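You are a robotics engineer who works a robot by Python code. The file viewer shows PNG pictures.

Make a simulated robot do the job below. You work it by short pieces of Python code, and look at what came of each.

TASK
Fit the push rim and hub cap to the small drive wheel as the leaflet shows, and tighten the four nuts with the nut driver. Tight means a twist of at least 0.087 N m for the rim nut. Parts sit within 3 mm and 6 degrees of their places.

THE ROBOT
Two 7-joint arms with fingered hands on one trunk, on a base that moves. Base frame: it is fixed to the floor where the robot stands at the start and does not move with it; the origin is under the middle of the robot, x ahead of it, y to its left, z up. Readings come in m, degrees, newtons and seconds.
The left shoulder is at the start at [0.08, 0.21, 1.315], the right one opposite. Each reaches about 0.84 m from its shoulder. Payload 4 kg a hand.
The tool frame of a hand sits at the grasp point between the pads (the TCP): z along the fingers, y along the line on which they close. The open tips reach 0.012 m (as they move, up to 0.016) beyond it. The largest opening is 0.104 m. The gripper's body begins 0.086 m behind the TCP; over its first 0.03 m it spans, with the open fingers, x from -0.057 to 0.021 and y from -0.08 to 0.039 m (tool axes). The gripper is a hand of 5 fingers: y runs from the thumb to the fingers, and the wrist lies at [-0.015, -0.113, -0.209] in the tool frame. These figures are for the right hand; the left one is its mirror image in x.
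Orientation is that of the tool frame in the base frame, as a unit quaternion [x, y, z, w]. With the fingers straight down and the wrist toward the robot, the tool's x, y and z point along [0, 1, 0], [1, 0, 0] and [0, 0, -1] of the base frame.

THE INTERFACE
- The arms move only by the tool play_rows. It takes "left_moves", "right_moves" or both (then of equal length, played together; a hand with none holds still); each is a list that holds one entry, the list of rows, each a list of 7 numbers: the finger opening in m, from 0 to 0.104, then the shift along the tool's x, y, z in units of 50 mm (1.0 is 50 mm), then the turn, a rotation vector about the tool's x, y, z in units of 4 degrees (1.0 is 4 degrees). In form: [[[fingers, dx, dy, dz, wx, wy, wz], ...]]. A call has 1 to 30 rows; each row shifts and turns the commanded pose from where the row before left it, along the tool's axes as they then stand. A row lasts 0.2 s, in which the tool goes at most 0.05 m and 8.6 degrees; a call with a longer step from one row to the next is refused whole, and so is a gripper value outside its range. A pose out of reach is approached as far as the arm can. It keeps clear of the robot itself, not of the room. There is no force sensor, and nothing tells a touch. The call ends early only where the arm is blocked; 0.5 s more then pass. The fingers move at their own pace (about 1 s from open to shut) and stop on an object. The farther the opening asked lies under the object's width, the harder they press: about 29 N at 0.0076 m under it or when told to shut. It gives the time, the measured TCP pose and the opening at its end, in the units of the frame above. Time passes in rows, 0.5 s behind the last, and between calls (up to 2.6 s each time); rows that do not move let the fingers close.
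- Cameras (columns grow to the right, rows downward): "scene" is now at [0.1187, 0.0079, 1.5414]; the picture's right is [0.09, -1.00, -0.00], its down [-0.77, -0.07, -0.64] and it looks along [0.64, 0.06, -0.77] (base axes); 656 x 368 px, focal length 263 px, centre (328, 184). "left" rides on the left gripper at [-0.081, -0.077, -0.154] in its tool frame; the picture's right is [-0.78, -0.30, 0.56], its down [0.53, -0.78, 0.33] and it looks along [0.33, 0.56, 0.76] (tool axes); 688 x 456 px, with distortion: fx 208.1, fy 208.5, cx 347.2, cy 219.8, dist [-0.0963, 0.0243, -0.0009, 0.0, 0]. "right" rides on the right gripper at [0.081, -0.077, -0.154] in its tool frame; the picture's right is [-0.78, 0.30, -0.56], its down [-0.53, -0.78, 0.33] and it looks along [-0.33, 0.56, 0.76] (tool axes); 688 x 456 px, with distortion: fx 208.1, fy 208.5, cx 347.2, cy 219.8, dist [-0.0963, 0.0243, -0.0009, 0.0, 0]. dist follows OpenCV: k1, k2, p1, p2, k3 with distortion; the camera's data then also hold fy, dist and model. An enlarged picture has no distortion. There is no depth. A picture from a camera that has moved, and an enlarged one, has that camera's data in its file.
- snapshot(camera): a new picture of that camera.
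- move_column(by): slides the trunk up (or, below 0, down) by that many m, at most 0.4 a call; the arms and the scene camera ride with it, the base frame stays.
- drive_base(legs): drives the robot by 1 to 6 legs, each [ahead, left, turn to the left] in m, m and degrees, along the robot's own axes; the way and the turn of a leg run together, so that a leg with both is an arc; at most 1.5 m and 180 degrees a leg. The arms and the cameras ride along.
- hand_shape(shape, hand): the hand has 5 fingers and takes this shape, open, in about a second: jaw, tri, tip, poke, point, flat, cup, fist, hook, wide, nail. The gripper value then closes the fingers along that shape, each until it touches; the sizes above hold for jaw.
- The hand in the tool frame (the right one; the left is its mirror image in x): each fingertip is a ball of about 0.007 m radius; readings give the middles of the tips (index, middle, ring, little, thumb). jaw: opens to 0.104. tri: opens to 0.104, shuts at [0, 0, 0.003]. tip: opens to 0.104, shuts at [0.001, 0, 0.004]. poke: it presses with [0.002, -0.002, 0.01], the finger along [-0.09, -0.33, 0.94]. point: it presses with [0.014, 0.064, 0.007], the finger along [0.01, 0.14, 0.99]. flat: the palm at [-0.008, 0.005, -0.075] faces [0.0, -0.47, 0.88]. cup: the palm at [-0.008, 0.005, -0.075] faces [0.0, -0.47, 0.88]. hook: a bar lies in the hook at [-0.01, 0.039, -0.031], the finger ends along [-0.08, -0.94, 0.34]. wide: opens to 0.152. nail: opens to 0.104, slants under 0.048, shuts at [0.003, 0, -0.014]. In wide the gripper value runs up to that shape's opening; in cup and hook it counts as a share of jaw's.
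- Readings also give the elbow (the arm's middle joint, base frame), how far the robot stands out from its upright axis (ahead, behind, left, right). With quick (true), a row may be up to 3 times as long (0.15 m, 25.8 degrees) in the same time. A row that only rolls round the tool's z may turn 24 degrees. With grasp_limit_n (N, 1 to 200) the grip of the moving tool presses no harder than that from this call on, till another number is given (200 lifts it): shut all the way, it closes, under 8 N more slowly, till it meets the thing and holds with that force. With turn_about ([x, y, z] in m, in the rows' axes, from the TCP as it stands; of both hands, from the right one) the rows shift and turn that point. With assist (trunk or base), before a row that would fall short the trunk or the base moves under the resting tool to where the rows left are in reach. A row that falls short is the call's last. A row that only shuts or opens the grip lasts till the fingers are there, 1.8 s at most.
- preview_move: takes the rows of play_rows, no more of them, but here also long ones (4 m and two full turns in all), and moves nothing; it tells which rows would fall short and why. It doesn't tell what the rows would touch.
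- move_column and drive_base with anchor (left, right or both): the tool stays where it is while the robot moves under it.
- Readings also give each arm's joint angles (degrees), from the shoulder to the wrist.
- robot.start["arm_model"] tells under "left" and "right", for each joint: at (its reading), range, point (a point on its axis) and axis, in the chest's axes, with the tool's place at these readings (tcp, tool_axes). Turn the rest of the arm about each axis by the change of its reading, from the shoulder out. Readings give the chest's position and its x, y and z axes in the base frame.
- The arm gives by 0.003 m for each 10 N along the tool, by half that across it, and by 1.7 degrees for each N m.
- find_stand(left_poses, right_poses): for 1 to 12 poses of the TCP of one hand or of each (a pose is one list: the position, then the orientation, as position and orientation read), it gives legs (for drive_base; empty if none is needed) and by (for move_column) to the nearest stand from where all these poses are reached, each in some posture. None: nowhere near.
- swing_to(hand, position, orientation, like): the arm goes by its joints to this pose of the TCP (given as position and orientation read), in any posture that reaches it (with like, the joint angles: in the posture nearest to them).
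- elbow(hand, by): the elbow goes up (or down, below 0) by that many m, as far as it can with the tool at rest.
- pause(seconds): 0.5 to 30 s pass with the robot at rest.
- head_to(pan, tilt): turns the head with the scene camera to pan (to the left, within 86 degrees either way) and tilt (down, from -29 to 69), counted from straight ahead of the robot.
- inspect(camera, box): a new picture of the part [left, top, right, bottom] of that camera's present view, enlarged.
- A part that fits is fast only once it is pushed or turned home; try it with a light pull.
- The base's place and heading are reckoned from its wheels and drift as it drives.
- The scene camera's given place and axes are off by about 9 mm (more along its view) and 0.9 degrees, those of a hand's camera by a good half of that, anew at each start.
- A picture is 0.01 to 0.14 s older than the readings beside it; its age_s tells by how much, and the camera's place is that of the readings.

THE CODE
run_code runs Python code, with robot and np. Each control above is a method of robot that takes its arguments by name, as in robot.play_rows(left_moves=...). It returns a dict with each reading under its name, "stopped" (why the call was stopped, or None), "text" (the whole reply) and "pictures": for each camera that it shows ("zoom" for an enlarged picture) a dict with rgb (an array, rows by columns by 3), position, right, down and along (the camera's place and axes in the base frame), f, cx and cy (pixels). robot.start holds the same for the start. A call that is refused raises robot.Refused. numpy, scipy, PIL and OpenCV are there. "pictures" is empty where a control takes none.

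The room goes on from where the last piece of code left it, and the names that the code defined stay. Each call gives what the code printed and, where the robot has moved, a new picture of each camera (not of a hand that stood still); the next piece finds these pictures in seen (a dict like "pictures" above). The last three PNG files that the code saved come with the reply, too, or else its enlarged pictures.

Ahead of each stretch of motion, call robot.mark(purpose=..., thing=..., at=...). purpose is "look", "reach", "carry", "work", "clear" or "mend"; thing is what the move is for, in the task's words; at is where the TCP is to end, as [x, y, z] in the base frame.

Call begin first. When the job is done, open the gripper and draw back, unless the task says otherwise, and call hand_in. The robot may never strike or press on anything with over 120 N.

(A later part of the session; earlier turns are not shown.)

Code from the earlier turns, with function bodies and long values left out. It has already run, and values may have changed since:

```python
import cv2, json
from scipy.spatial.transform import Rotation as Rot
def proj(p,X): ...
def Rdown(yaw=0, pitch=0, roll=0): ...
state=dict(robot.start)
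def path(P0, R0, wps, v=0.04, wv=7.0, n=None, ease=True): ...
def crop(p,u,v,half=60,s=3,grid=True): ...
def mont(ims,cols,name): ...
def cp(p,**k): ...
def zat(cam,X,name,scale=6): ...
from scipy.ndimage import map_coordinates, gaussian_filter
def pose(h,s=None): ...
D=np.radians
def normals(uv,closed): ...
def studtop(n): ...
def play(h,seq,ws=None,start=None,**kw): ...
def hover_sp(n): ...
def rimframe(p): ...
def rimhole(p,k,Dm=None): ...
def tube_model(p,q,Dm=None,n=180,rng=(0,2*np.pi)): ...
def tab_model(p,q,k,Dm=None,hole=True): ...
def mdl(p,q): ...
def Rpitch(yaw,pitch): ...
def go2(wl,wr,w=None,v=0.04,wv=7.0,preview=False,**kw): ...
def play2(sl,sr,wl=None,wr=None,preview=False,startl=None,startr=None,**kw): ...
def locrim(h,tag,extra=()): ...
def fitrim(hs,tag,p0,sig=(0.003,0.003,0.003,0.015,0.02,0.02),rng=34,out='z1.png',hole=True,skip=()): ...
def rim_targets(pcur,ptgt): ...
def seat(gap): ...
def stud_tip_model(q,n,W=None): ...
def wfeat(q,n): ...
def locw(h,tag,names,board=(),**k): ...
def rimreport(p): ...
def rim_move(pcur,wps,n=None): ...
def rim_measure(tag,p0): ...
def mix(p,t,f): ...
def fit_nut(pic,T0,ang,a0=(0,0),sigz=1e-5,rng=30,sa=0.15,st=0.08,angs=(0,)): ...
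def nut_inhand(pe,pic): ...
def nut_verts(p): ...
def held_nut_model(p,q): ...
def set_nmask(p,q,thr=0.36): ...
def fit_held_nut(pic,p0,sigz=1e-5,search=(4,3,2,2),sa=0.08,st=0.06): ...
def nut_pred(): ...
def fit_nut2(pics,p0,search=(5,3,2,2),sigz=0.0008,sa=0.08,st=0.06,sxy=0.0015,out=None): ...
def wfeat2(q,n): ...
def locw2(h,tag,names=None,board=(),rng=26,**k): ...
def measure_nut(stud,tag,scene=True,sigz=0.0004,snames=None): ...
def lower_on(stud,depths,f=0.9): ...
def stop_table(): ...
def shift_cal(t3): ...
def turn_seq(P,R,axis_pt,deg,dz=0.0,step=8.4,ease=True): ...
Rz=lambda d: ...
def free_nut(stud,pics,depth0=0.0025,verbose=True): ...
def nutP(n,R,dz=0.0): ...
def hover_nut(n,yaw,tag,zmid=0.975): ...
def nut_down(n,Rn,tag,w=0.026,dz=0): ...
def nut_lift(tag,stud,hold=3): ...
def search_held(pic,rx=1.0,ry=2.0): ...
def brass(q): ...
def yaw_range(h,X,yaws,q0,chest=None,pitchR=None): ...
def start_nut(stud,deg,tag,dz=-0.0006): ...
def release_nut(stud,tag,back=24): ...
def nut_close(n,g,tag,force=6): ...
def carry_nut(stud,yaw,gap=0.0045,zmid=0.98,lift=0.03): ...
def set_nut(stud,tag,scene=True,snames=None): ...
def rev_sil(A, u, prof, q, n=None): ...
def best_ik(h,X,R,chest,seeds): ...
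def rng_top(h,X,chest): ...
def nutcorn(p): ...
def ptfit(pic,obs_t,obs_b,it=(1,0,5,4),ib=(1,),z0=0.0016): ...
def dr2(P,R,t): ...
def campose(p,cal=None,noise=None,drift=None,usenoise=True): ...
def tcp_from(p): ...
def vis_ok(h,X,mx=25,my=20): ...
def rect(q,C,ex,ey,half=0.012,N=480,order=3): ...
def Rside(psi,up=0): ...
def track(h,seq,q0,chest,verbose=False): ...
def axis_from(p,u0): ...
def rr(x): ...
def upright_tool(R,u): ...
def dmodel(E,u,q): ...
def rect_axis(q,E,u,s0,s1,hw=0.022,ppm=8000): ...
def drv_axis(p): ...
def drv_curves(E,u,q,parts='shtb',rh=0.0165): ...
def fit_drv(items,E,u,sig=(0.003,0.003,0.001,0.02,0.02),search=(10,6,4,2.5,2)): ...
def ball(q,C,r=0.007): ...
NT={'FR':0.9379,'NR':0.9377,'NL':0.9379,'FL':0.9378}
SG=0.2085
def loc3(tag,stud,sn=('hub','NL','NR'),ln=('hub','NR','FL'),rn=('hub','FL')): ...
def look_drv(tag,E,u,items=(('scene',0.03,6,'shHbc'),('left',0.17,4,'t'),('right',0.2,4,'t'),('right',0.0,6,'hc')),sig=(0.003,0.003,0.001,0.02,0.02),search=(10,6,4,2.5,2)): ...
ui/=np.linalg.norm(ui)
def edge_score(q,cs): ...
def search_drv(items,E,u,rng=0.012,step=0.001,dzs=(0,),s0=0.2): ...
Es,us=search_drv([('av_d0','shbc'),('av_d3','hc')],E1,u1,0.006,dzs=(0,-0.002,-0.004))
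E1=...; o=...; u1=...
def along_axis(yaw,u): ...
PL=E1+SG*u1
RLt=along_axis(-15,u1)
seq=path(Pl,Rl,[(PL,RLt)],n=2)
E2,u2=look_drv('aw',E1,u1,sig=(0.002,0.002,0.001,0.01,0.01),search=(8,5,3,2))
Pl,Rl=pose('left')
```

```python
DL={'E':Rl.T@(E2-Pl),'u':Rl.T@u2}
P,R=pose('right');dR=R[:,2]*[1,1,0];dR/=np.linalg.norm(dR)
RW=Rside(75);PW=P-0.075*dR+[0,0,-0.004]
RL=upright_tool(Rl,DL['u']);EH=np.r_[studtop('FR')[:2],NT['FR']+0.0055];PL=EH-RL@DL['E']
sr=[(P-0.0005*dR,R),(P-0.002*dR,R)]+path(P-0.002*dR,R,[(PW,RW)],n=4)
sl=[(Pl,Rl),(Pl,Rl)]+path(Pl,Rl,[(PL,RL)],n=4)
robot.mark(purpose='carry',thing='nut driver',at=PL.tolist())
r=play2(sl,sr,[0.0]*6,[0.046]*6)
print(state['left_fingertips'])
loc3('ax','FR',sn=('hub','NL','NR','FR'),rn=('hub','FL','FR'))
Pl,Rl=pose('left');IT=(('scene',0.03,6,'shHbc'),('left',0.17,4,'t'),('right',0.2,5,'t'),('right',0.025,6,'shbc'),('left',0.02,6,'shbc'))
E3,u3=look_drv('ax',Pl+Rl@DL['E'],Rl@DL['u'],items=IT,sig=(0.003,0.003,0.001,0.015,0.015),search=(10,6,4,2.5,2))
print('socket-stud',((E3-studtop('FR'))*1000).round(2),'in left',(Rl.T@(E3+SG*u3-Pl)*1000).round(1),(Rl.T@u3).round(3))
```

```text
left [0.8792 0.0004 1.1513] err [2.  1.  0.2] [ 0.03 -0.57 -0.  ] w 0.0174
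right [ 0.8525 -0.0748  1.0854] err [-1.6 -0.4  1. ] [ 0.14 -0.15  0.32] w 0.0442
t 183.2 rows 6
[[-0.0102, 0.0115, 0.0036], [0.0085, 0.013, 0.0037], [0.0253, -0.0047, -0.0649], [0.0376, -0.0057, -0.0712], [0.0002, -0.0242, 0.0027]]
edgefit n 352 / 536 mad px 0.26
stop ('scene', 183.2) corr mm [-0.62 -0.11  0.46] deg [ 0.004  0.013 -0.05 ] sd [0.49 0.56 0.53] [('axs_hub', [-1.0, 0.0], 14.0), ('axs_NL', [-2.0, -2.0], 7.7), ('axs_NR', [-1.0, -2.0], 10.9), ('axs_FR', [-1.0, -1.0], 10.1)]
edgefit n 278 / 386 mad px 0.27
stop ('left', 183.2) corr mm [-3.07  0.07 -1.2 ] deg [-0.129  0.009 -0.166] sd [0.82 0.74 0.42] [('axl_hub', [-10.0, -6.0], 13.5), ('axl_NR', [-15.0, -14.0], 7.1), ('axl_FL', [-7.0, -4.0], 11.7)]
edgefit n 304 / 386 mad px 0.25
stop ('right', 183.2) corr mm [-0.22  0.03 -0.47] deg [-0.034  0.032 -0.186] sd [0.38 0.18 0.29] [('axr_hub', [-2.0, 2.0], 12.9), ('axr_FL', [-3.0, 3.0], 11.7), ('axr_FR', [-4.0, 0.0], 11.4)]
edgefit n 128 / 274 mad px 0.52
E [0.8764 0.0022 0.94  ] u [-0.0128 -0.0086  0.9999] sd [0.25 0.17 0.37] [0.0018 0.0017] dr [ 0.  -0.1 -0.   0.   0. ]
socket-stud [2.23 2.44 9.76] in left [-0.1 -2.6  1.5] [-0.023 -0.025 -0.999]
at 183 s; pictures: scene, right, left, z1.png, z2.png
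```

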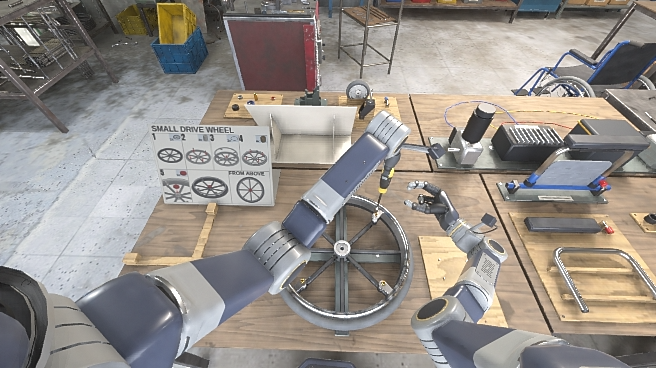

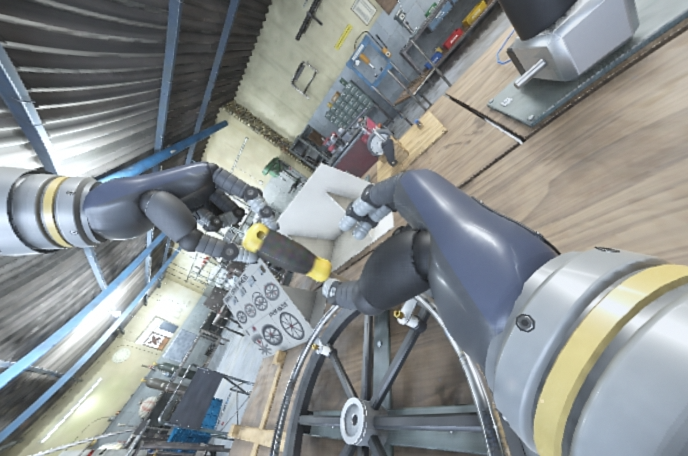

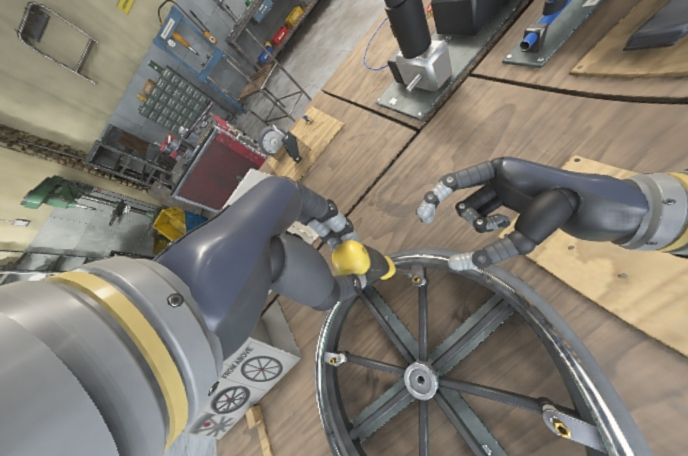

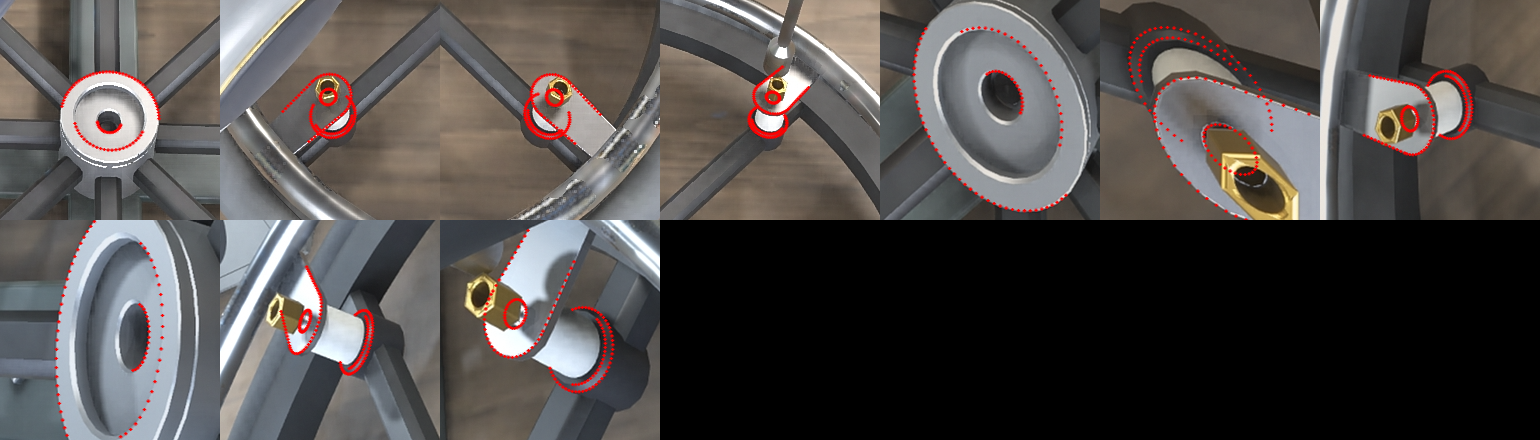

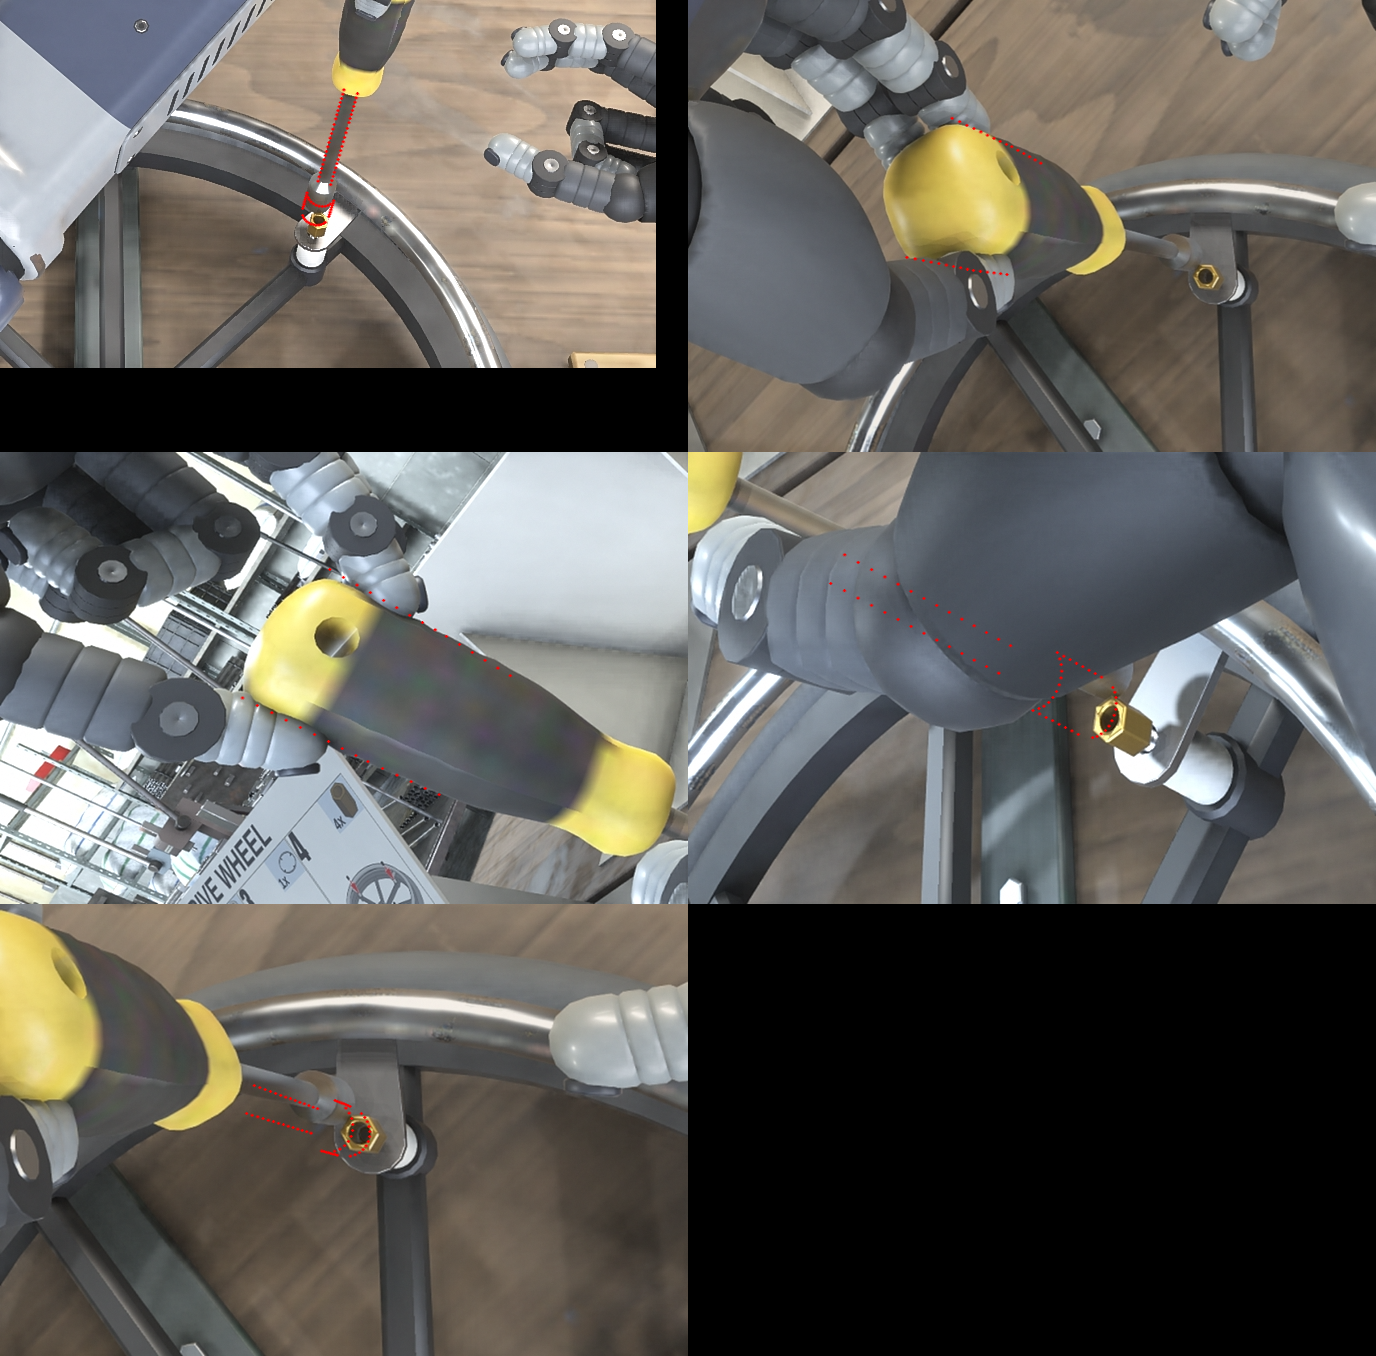

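```python
Es,us=search_drv([('ax_d0','shbc'),('ax_d4','shc')],E3+[0.007,0,0],(u3+[-0.035,0,0])/np.linalg.norm(u3+[-0.035,0,0]),0.006,dzs=(0,0.002,-0.002))
E3,u3,o=fit_drv([('ax_d0','shHbc'),('ax_d1','t'),('ax_d2','ty'),('ax_d4','shHc')],Es,us,sig=(0.002,0.002,0.003,0.01,0.01),search=(5,4,2.5,2))
mont(o,2,'z2.png')
print('socket-stud',((E3-studtop('FR'))*1000).round(2),'in left',(Rl.T@(E3+SG*u3-Pl)*1000).round(1),(Rl.T@u3).round(3))
ims=[]
for k,e_,u_ in[('av_d2',E1,u1),('aw_d2',E2,u2),('ax_d2',E3,u3)]:
    im,v=rect_axis(cp(k),e_,u_,0.15,0.25,0.03,6000);ims.append(im);print(k,np.degrees(np.arctan2(v[1],v[0])).round(1))
mont(ims,3,'z3.png')
```

```text
search [(12.2, [0.8864, 0.0002, 0.9382]), (12.0, [0.8874, 0.0002, 0.9382]), (11.4, [0.8864, 0.0002, 0.9402])]
edgefit n 183 / 222 mad px 0.28
E [0.8871 0.     0.9371] u [-0.0705 -0.0005  0.9975] sd [0.17 0.13 0.17] [0.0016 0.0018] dr [0.  0.5 0.1 0. ]
socket-stud [12.95  0.27  6.86] in left [-0.9 -3.8  4.9] [-0.03  -0.083 -0.996]
av_d2 -132.0
aw_d2 -131.7
ax_d2 -123.3
at 183 s; pictures: z2.png, z3.png
```

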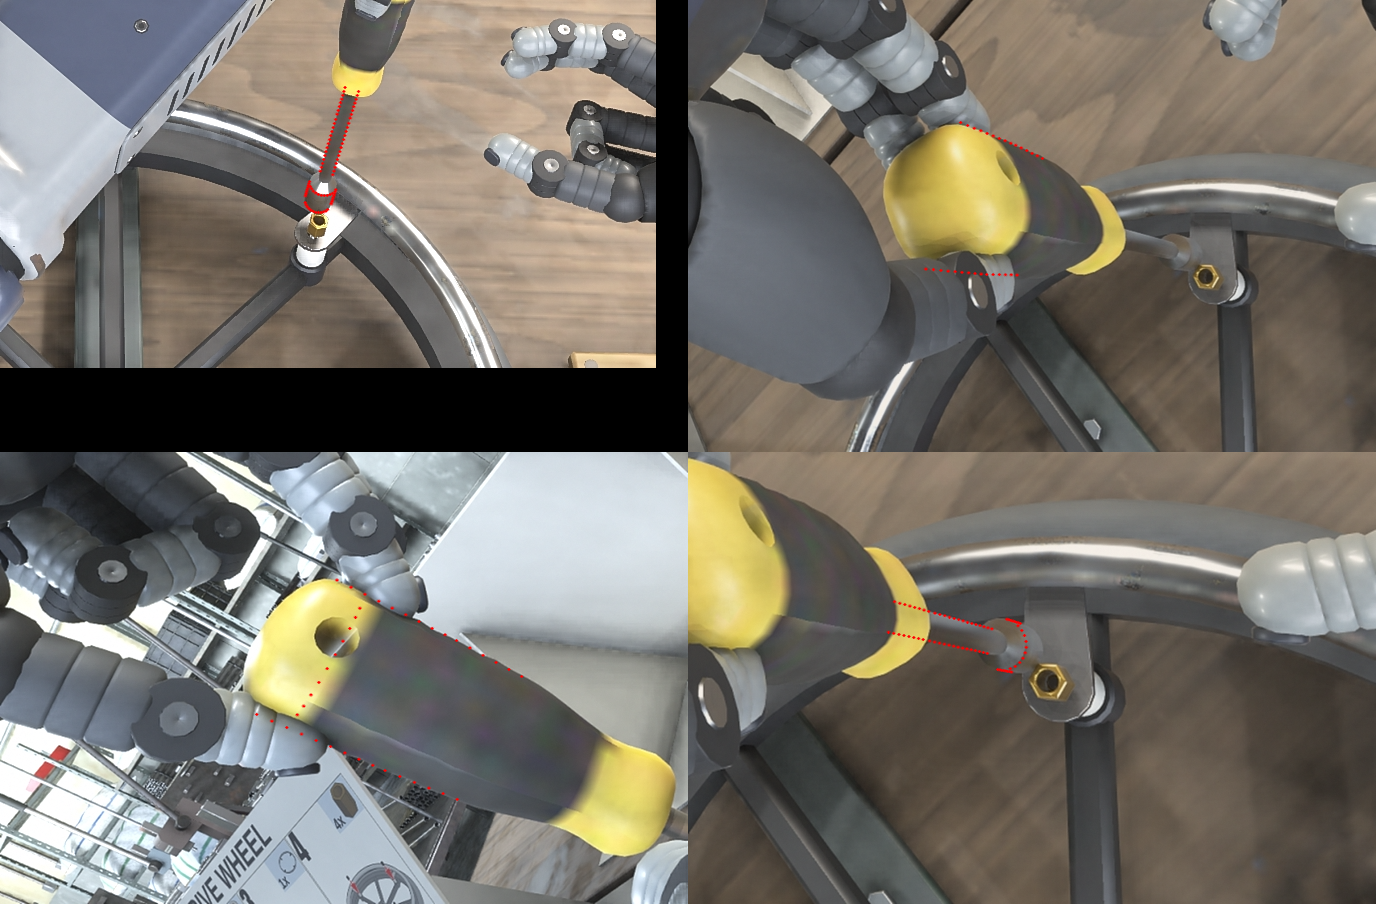

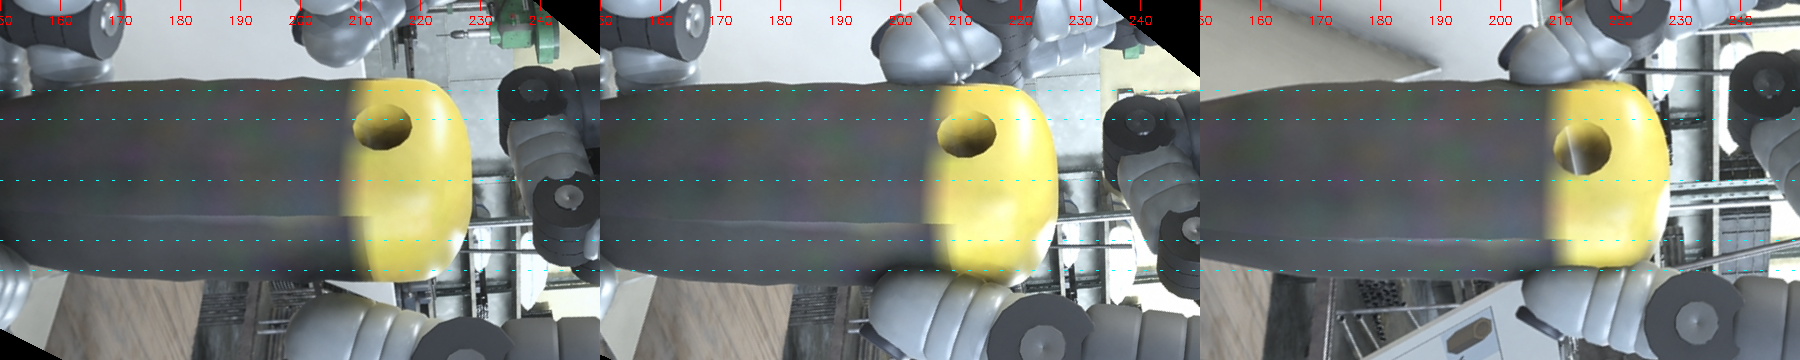

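```python
E3,u3,o=fit_drv([('ax_d0','shHbc'),('ax_d1','t'),('ax_d2','t'),('ax_d4','shHc')],E3,u3,sig=(0.002,0.002,0.003,0.01,0.01),search=(3,2.5,2))
Pl,Rl=pose('left');DL={'E':Rl.T@(E3-Pl),'u':Rl.T@u3}
RL=upright_tool(Rl,DL['u']);EH=np.r_[studtop('FR')[:2],NT['FR']+0.005];PL=EH-RL@DL['E']
robot.mark(purpose='mend',thing='nut driver',at=PL.tolist())
seq=[(Pl+[0.001,0,0.004],Rl),(Pl+[0.002,0,0.008],Rl)];seq+=path(*seq[-1],[(PL,RL)],n=3)
play('left',seq)
print(state['left_width'],state['left_fingertips'],state['t'])
IT=(('scene',0.03,6,'shHbc'),('left',0.17,4,'t'),('right',0.19,5,'t'),('left',0.02,6,'shHc'))
def look_drv(tag,E,u,items=IT,rng=0.008,sidx=(0,3),dzs=(0,0.002,-0.002)):
    its=[]
    for i,(c,s,z,pa) in enumerate(items):zat(c,E+s*u,f'{tag}_d{i}',z);its.append((f'{tag}_d{i}',pa))
    Es,us=search_drv([its[i] for i in sidx],E,u,rng,dzs=dzs)
    E1,u1,o=fit_drv(its,Es,us,sig=(0.002,0.002,0.002,0.01,0.01),search=(6,4,2.5,2));mont(o,2,'z2.png');return E1,u1
loc3('ay','FR',sn=('hub','NL','NR','FR'),rn=('hub','FL','FR'))
Pl,Rl=pose('left');E3,u3=look_drv('ay',Pl+Rl@DL['E'],Rl@DL['u'],rng=0.012)
print('socket-stud',((E3-studtop('FR'))*1000).round(2),'in left',(Rl.T@(E3+SG*u3-Pl)*1000).round(1),(Rl.T@u3).round(3))
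```

```text
edgefit n 174 / 212 mad px 0.29
E [0.8872 0.0001 0.9374] u [-0.0718 -0.0019  0.9974] sd [0.22 0.14 0.6 ] [0.0017 0.0019] dr [0.  0.4 0.1 0. ]
0.0161 [[-0.0081, 0.0125, 0.0042], [0.0093, 0.0132, 0.005], [0.0253, -0.0047, -0.0649], [0.0376, -0.0057, -0.0712], [0.0005, -0.0214, 0.0025]] 185.2
edgefit n 341 / 536 mad px 0.27
stop ('scene', 185.2) corr mm [-0.57 -0.09  0.39] deg [ 0.002  0.015 -0.048] sd [0.5  0.56 0.53] [('ays_hub', [-1.0, 0.0], 14.0), ('ays_NL', [-2.0, -1.0], 7.8), ('ays_NR', [-1.0, -2.0], 11.1), ('ays_FR', [2.0, -3.0], 8.5)]
edgefit n 291 / 386 mad px 0.29
stop ('left', 185.2) corr mm [-3.28  1.   -2.83] deg [-0.179  0.036 -0.111] sd [0.87 0.79 0.44] [('ayl_hub', [-10.0, -5.0], 13.8), ('ayl_NR', [-11.0, -11.0], 7.6), ('ayl_FL', [-10.0, -5.0], 11.9)]
edgefit n 304 / 386 mad px 0.25
stop ('right', 185.2) corr mm [-0.34  0.03 -0.43] deg [-0.032  0.02  -0.191] sd [0.38 0.18 0.29] [('ayr_hub', [-2.0, 2.0], 13.0), ('ayr_FL', [-2.0, 3.0], 11.6), ('ayr_FR', [-4.0, 0.0], 11.7)]
search [(7.8, [0.8617, 0.0056, 0.946]), (7.8, [0.8657, 0.0046, 0.9418]), (7.5, [0.8617, 0.0056, 0.944])]
edgefit n 124 / 212 mad px 0.46
E [0.8629 0.0055 0.9497] u [ 0.0562 -0.0234  0.9981] sd [0.29 0.16 0.59] [0.0023 0.002 ] dr [0.  0.4 0.1 0. ]
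socket-stud [-11.28   5.74  19.47] in left [-1.  -3.5 -1.1] [-0.04  -0.023 -0.999]
at 185 s; pictures: scene, left, z1.png, z2.png
```

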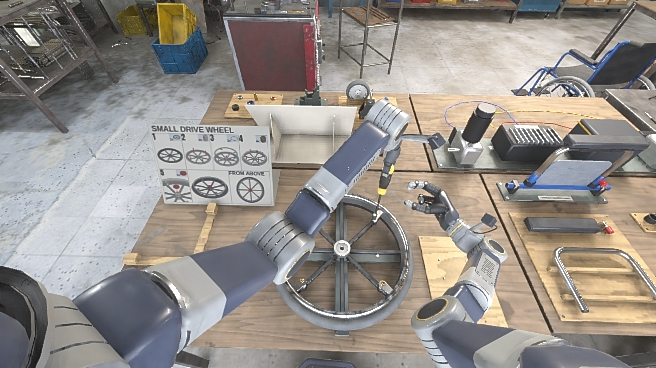

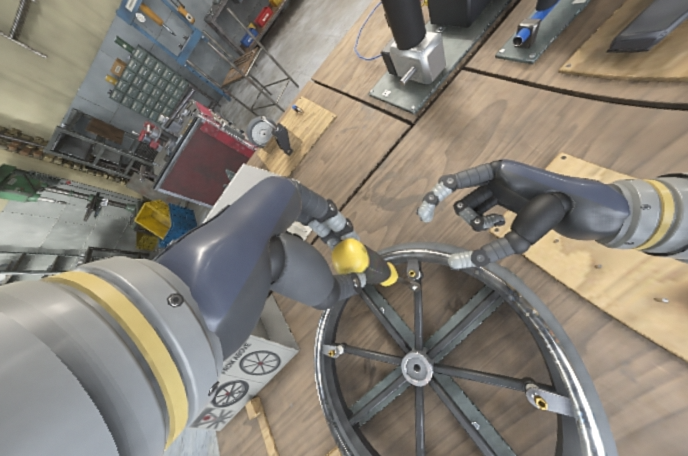

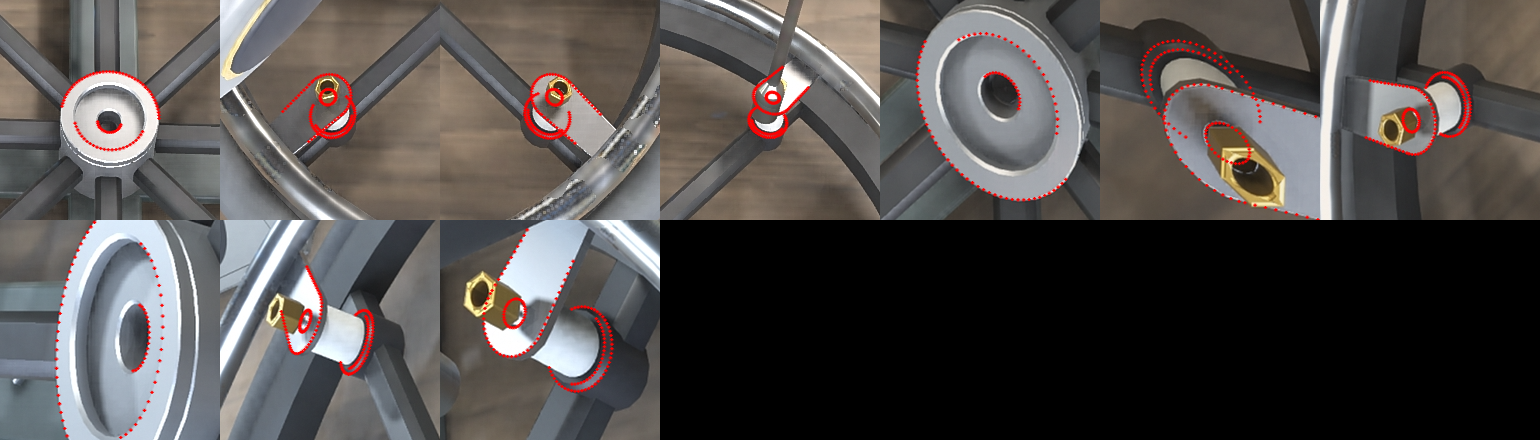

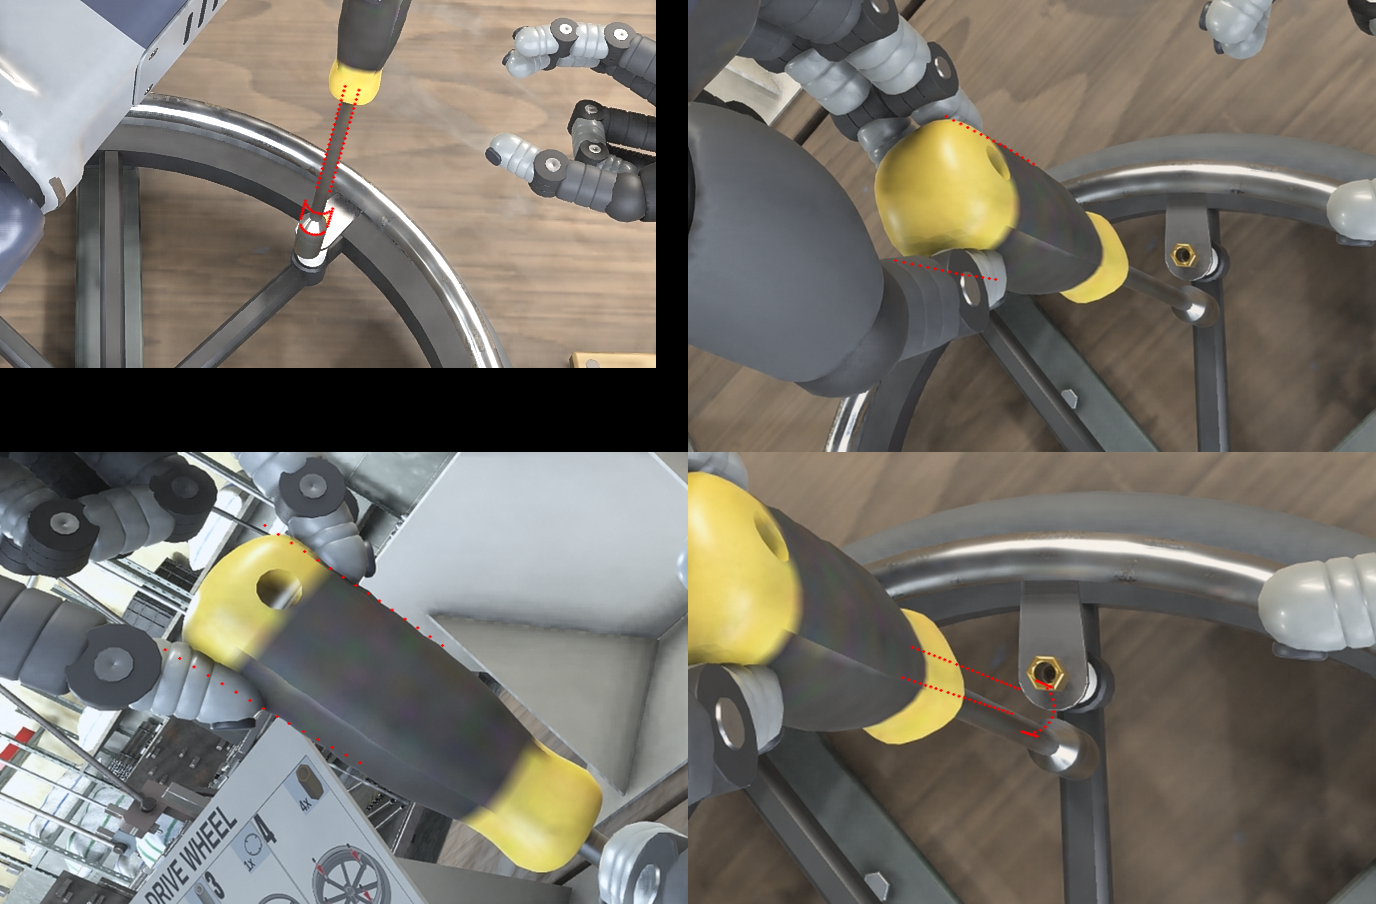

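```python
def search2(items,E,u,rng=0.028,dzs=(0,)):
    Es,us=search_drv(items,E,u,rng,0.002,dzs=dzs)
    return search_drv(items,Es,us,0.003,0.001,dzs=(0,0.002,-0.002))
Ep,up=Pl+Rl@DL['E'],Rl@DL['u']
Es,us=search2([('ay_d0','shHbc'),('ay_d3','shc'),('ay_d2','t')],Ep,up)
E3,u3,o=fit_drv([('ay_d0','shHbc'),('ay_d1','t'),('ay_d2','t'),('ay_d3','shc')],Es,us,sig=(0.002,0.002,0.003,0.01,0.01),search=(6,4,2.5,2))
mont(o,2,'z2.png')
print('socket-stud',((E3-studtop('FR'))*1000).round(2),'in left',(Rl.T@(E3+SG*u3-Pl)*1000).round(1),(Rl.T@u3).round(3))
im,v=rect_axis(cp('ay_d2'),E3,u3,0.12,0.25,0.03,6000);mont([im],1,'z3.png')
```

```text
search [(18.4, [0.8498, 0.0086, 0.9452]), (15.7, [0.8518, 0.0086, 0.945]), (15.1, [0.8479, 0.0086, 0.9455])]
search [(18.7, [0.8508, 0.0086, 0.9451]), (18.6, [0.8498, 0.0086, 0.9432]), (18.4, [0.8498, 0.0086, 0.9452])]
edgefit n 178 / 196 mad px 0.29
E [0.8506 0.0088 0.9441] u [ 0.1155 -0.0407  0.9925] sd [0.17 0.12 0.55] [0.0016 0.0013] dr [ 0.  -0.2  0.2  0. ]
socket-stud [-23.53   9.04  13.86] in left [-1.  -2.7  5.6] [-0.041  0.039 -0.998]
at 185 s; pictures: z2.png, z3.png
```

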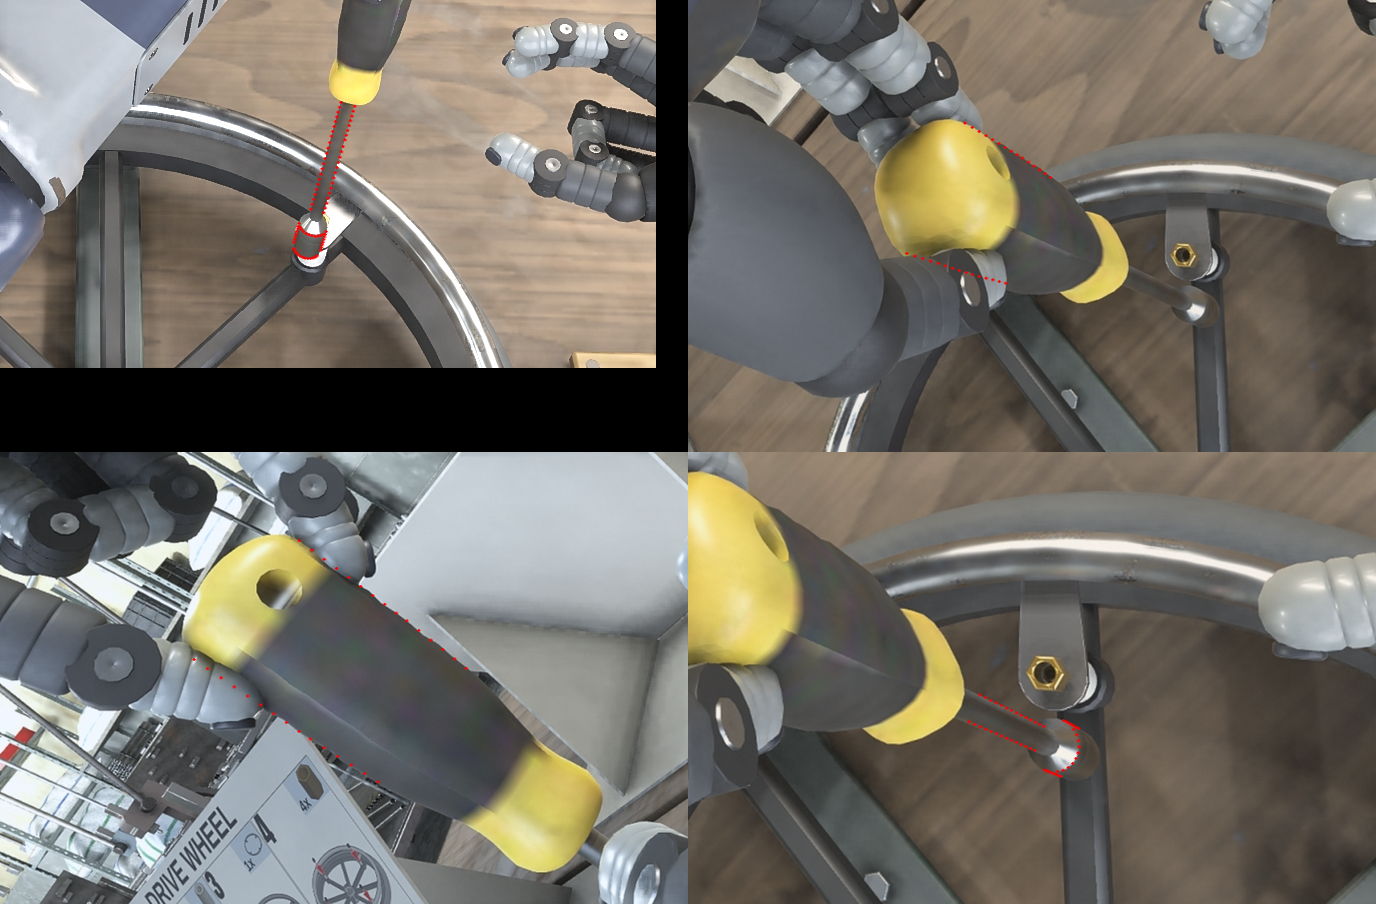

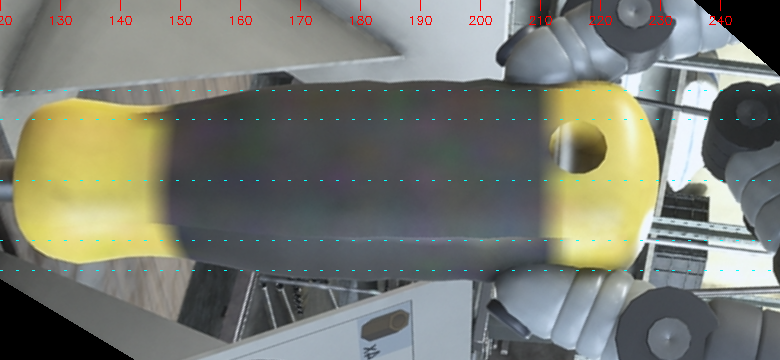

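```python
def plumb_to(stud,gap,yaw=None,n=3,hold=0,bias=(0,0,0)):
    Pl,Rl=pose('left');RL=upright_tool(Rl,DL['u'])
    if yaw is not None:RL=Rz(yaw-np.degrees(np.arctan2(RL[1,1],RL[0,1])))@RL
    EH=np.r_[studtop(stud)[:2],NT[stud]+gap]+np.array(bias);PL=EH-RL@DL['E']
    seq=path(Pl,Rl,[(PL,RL)],n=n);play('left',seq+[seq[-1]]*hold);return PL,RL
LOC={'FR':dict(sn=('hub','NL','NR'),ln=('hub','NR','FL'),rn=('hub','FL','FR'))}
def meas(tag,stud,rng=0.016,items=IT,sidx=(0,2,3),**k):
    global E3,u3,DL
    loc3(tag,stud,**{**LOC[stud],**k})
    Pl,Rl=pose('left');E,u=Pl+Rl@DL['E'],Rl@DL['u'];its=[]
    for i,(c,s,z,pa) in enumerate(items):zat(c,E+s*u,f'{tag}_d{i}',z);its.append((f'{tag}_d{i}',pa))
    Es,us=search2([its[i] for i in sidx],E,u,rng)
    E3,u3,o=fit_drv(its,Es,us,sig=(0.002,0.002,0.003,0.01,0.01),search=(6,4,2.5,2));mont(o,2,'z2.png')
    DL={'E':Rl.T@(E3-Pl),'u':Rl.T@u3}
    print('socket-stud',((E3-studtop(stud))*1000).round(2),'in left',(Rl.T@(E3+SG*u3-Pl)*1000).round(1),(Rl.T@u3).round(3),'w',state['left_width'],[state['left_fingertips'][i] for i in(0,1,4)],'t',state['t'])
IT=(('scene',0.03,6,'shHbc'),('left',0.17,4,'t'),('right',0.19,5,'t'),('left',0.02,6,'shc'))
DL={'E':Rl.T@(E3-Pl),'u':Rl.T@u3}
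robot.mark(purpose='carry',thing='nut driver',at=(studtop('FR')+[0,0,0.22]).tolist())
plumb_to('FR',0.0055)
meas('az','FR',items=IT)
```

```text
edgefit n 273 / 386 mad px 0.29
stop ('scene', 186.2) corr mm [-0.68 -0.08  0.49] deg [ 0.005  0.02  -0.045] sd [0.54 0.57 0.56] [('azs_hub', [0.0, 0.0], 13.9), ('azs_NL', [-1.0, -2.0], 7.3), ('azs_NR', [-1.0, -2.0], 11.1)]
edgefit n 199 / 236 mad px 0.24
stop ('left', 186.2) corr mm [-0.51  0.09 -0.69] deg [-0.095  0.218 -0.011] sd [1.04 0.85 0.86] [('azl_hub', [-7.0, -5.0], 13.8), ('azl_FL', [-6.0, -4.0], 11.9)]
edgefit n 305 / 386 mad px 0.25
stop ('right', 186.2) corr mm [-0.42  0.1  -0.42] deg [-0.043  0.023 -0.197] sd [0.38 0.18 0.29] [('azr_hub', [-2.0, 2.0], 12.9), ('azr_FL', [-3.0, 3.0], 11.4), ('azr_FR', [-3.0, 0.0], 11.2)]
search [(13.2, [0.8702, 0.0023, 0.9438]), (13.0, [0.8722, 0.0023, 0.9438]), (12.1, [0.8682, 0.0023, 0.9439])]
search [(14.7, [0.8712, 0.0023, 0.9438]), (13.7, [0.8712, 0.0013, 0.9438]), (13.3, [0.8702, 0.0013, 0.9438])]
edgefit n 157 / 196 mad px 0.24
E [0.8712 0.0017 0.9447] u [ 0.01   -0.0116  0.9999] sd [0.23 0.12 0.58] [0.0017 0.0013] dr [ 0.   0.2 -0.7  0. ]
socket-stud [-2.91  1.98 14.43] in left [-1.1 -3.4  4.7] [-0.046  0.042 -0.998] w 0.0161 [[-0.0081, 0.0125, 0.0042], [0.0093, 0.0132, 0.005], [0.0005, -0.0214, 0.0025]] t 186.2
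at 186 s; pictures: scene, left, z1.png, z2.png
```

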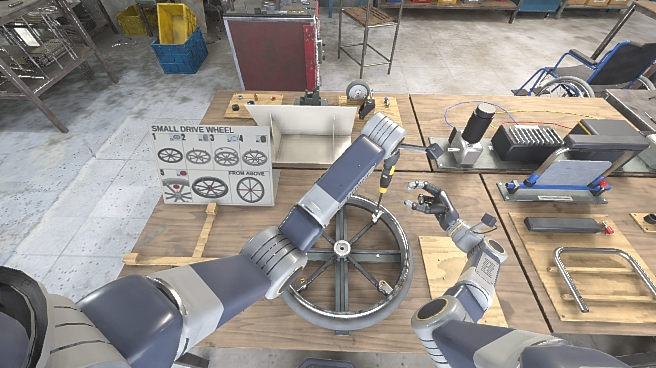

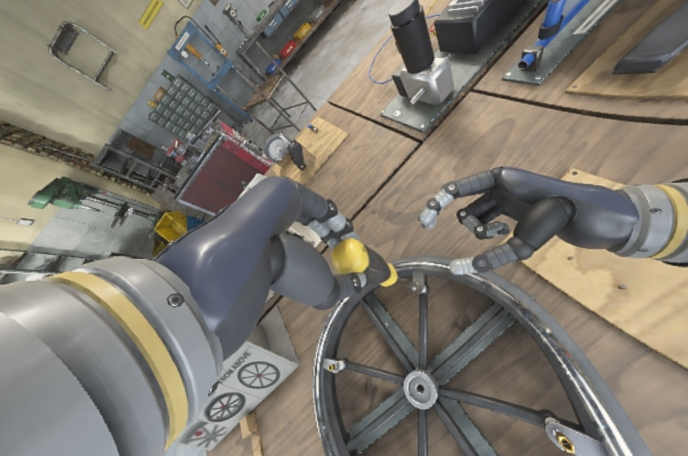

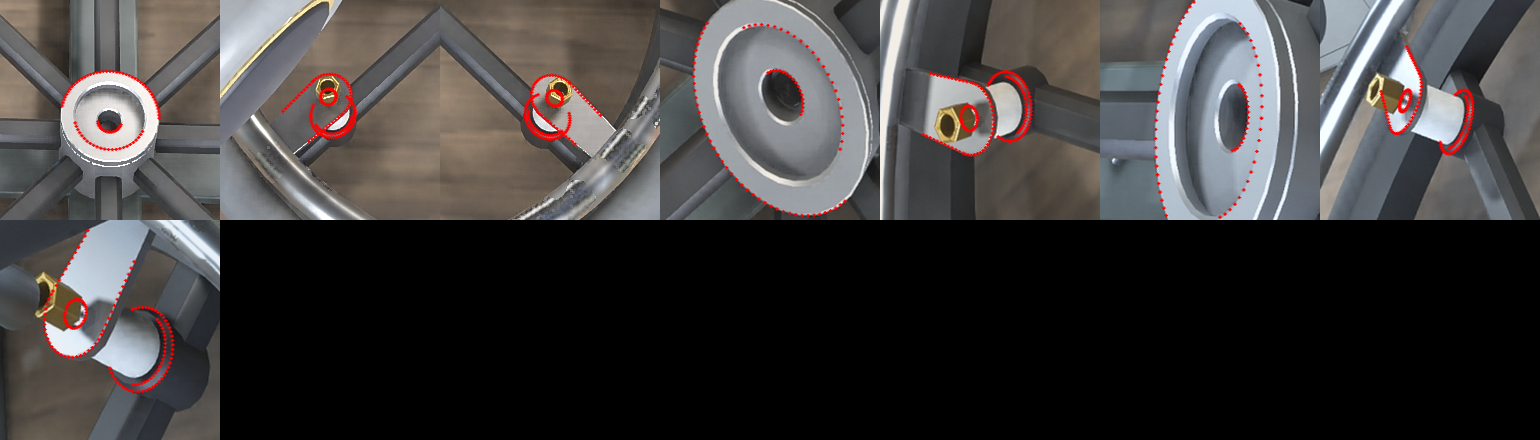

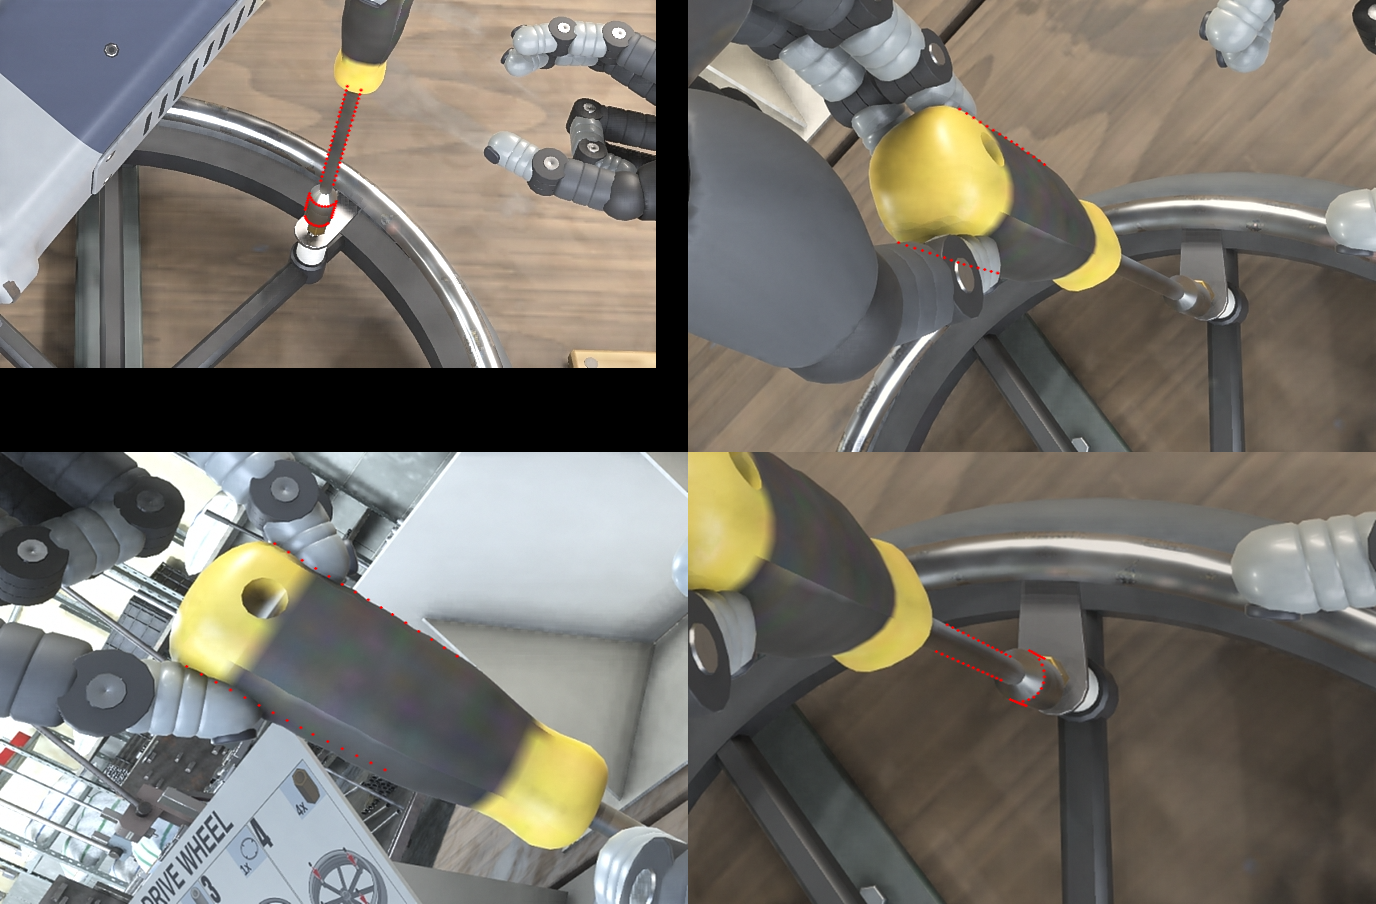

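```python
p,ims=free_nut('FR',['ayr_FR','ay_d3'],0.0027);NANG={'FR':np.degrees(p[3])%60};NT['FR']=p[2];print(NT)
def unwrap_handle(q,E,u,s0=0.195,s1=0.228,r=0.0158,ppm=5000):
    # handle surface unrolled over azimuth (base frame), only the side that faces the camera
    c=E+0.215*u;v=q['position']-c;f=np.degrees(np.arctan2(v[1],v[0]));az=f+np.arange(-80,80,0.25);s=np.arange(s1,s0,-1/ppm)
    e1=np.array([1.,0,0])-u*u[0];e1/=np.linalg.norm(e1);e2=np.cross(u,e1)
    X=E+s[:,None,None]*u+r*(np.cos(D(az))[None,:,None]*e1+np.sin(D(az))[None,:,None]*e2);uv=proj(q,X)
    im=np.clip(np.stack([map_coordinates(q['rgb'][:,:,k].astype(float),[uv[...,1],uv[...,0]],order=1,mode='constant') for k in range(3)],-1),0,255).astype(np.uint8).copy()
    raw=im.copy()
    for a in np.arange(np.ceil(az[0]/10)*10,az[-1],10):
        x=int((a-az[0])*4);cv2.line(im,(x,im.shape[0]-10),(x,im.shape[0]),(255,0,0),1);cv2.putText(im,'%d'%(a%360),(x-12,im.shape[0]-14),0,0.38,(0,255,255),1)
    return im,raw,az,s
a=[unwrap_handle(cp(k),E3,u3)[0] for k in('az_d1','az_d2')]
mont(a,2,'z3.png')
```

```text
FR depth mm 2.65 ang 47.8 off [-0.13 -0.04] tilt [-0.  0.] score 23.0
{'FR': np.float64(0.9379143456487787), 'NR': 0.9377, 'NL': 0.9379, 'FL': 0.9378}
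at 186 s; pictures: z3.png
```

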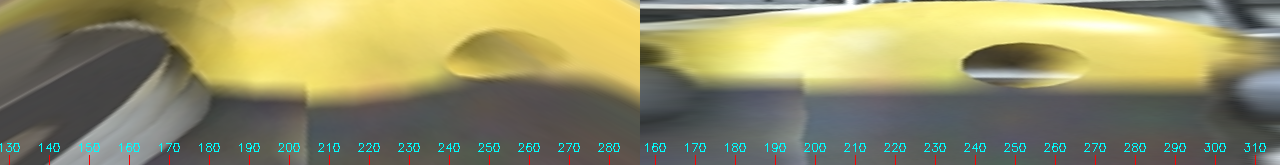

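```python
Pl,Rl=pose('left');y0=np.degrees(np.arctan2(Rl[1,1],Rl[0,1]));print(y0)
plumb_to('FR',0.002,yaw=y0+12,n=3)
meas('ba','FR',items=IT,rng=0.008)
q=cp('ba_d0');uv=proj(q,E3);q2=cp('bar_FR');uv2=proj(q2,studtop('FR'));q3=cp('ba_d3');uv3=proj(q3,E3)
mont([crop(q,uv[0],uv[1],40,7,False),crop(q2,uv2[0],uv2[1],93,3,False),crop(q3,uv3[0],uv3[1],56,5,False)],3,'z3.png')
```

```text
-14.92580141616492
edgefit n 257 / 386 mad px 0.27
stop ('scene', 187.3) corr mm [-0.76 -0.1   0.76] deg [-0.002  0.013 -0.036] sd [0.54 0.57 0.56] [('bas_hub', [-1.0, 0.0], 14.0), ('bas_NL', [-2.0, -2.0], 7.0), ('bas_NR', [-1.0, -2.0], 11.1)]
edgefit n 196 / 236 mad px 0.24
stop ('left', 187.3) corr mm [-0.88  0.98 -0.47] deg [-0.027  0.184 -0.063] sd [1.06 0.85 0.9 ] [('bal_hub', [-1.0, -8.0], 13.6), ('bal_FL', [-1.0, -6.0], 11.6)]
edgefit n 307 / 386 mad px 0.27
stop ('right', 187.3) corr mm [-0.28 -0.01 -0.37] deg [-0.045  0.022 -0.191] sd [0.38 0.18 0.29] [('bar_hub', [-2.0, 3.0], 12.9), ('bar_FL', [-3.0, 3.0], 11.6), ('bar_FR', [-3.0, 1.0], 11.6)]
search [(12.3, [0.8746, 0.0047, 0.9392]), (11.5, [0.8726, 0.0047, 0.9393]), (11.4, [0.8766, 0.0047, 0.9393])]
search [(14.0, [0.8746, 0.0037, 0.9412]), (13.5, [0.8756, 0.0047, 0.9392]), (13.3, [0.8756, 0.0037, 0.9392])]
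edgefit n 167 / 196 mad px 0.27
E [0.8752 0.004  0.9395] u [-0.0007 -0.0227  0.9997] sd [0.2  0.13 0.53] [0.0018 0.0016] dr [ 0.  -0.4 -1.   0. ]
socket-stud [1.09 4.29 9.21] in left [-1.2 -3.   4.5] [-0.073  0.042 -0.996] w 0.0162 [[-0.0086, 0.0137, 0.0045], [0.0092, 0.0119, 0.0054], [-0.0003, -0.0229, 0.0031]] t 187.3
at 187 s; pictures: scene, left, z1.png, z2.png, z3.png
```

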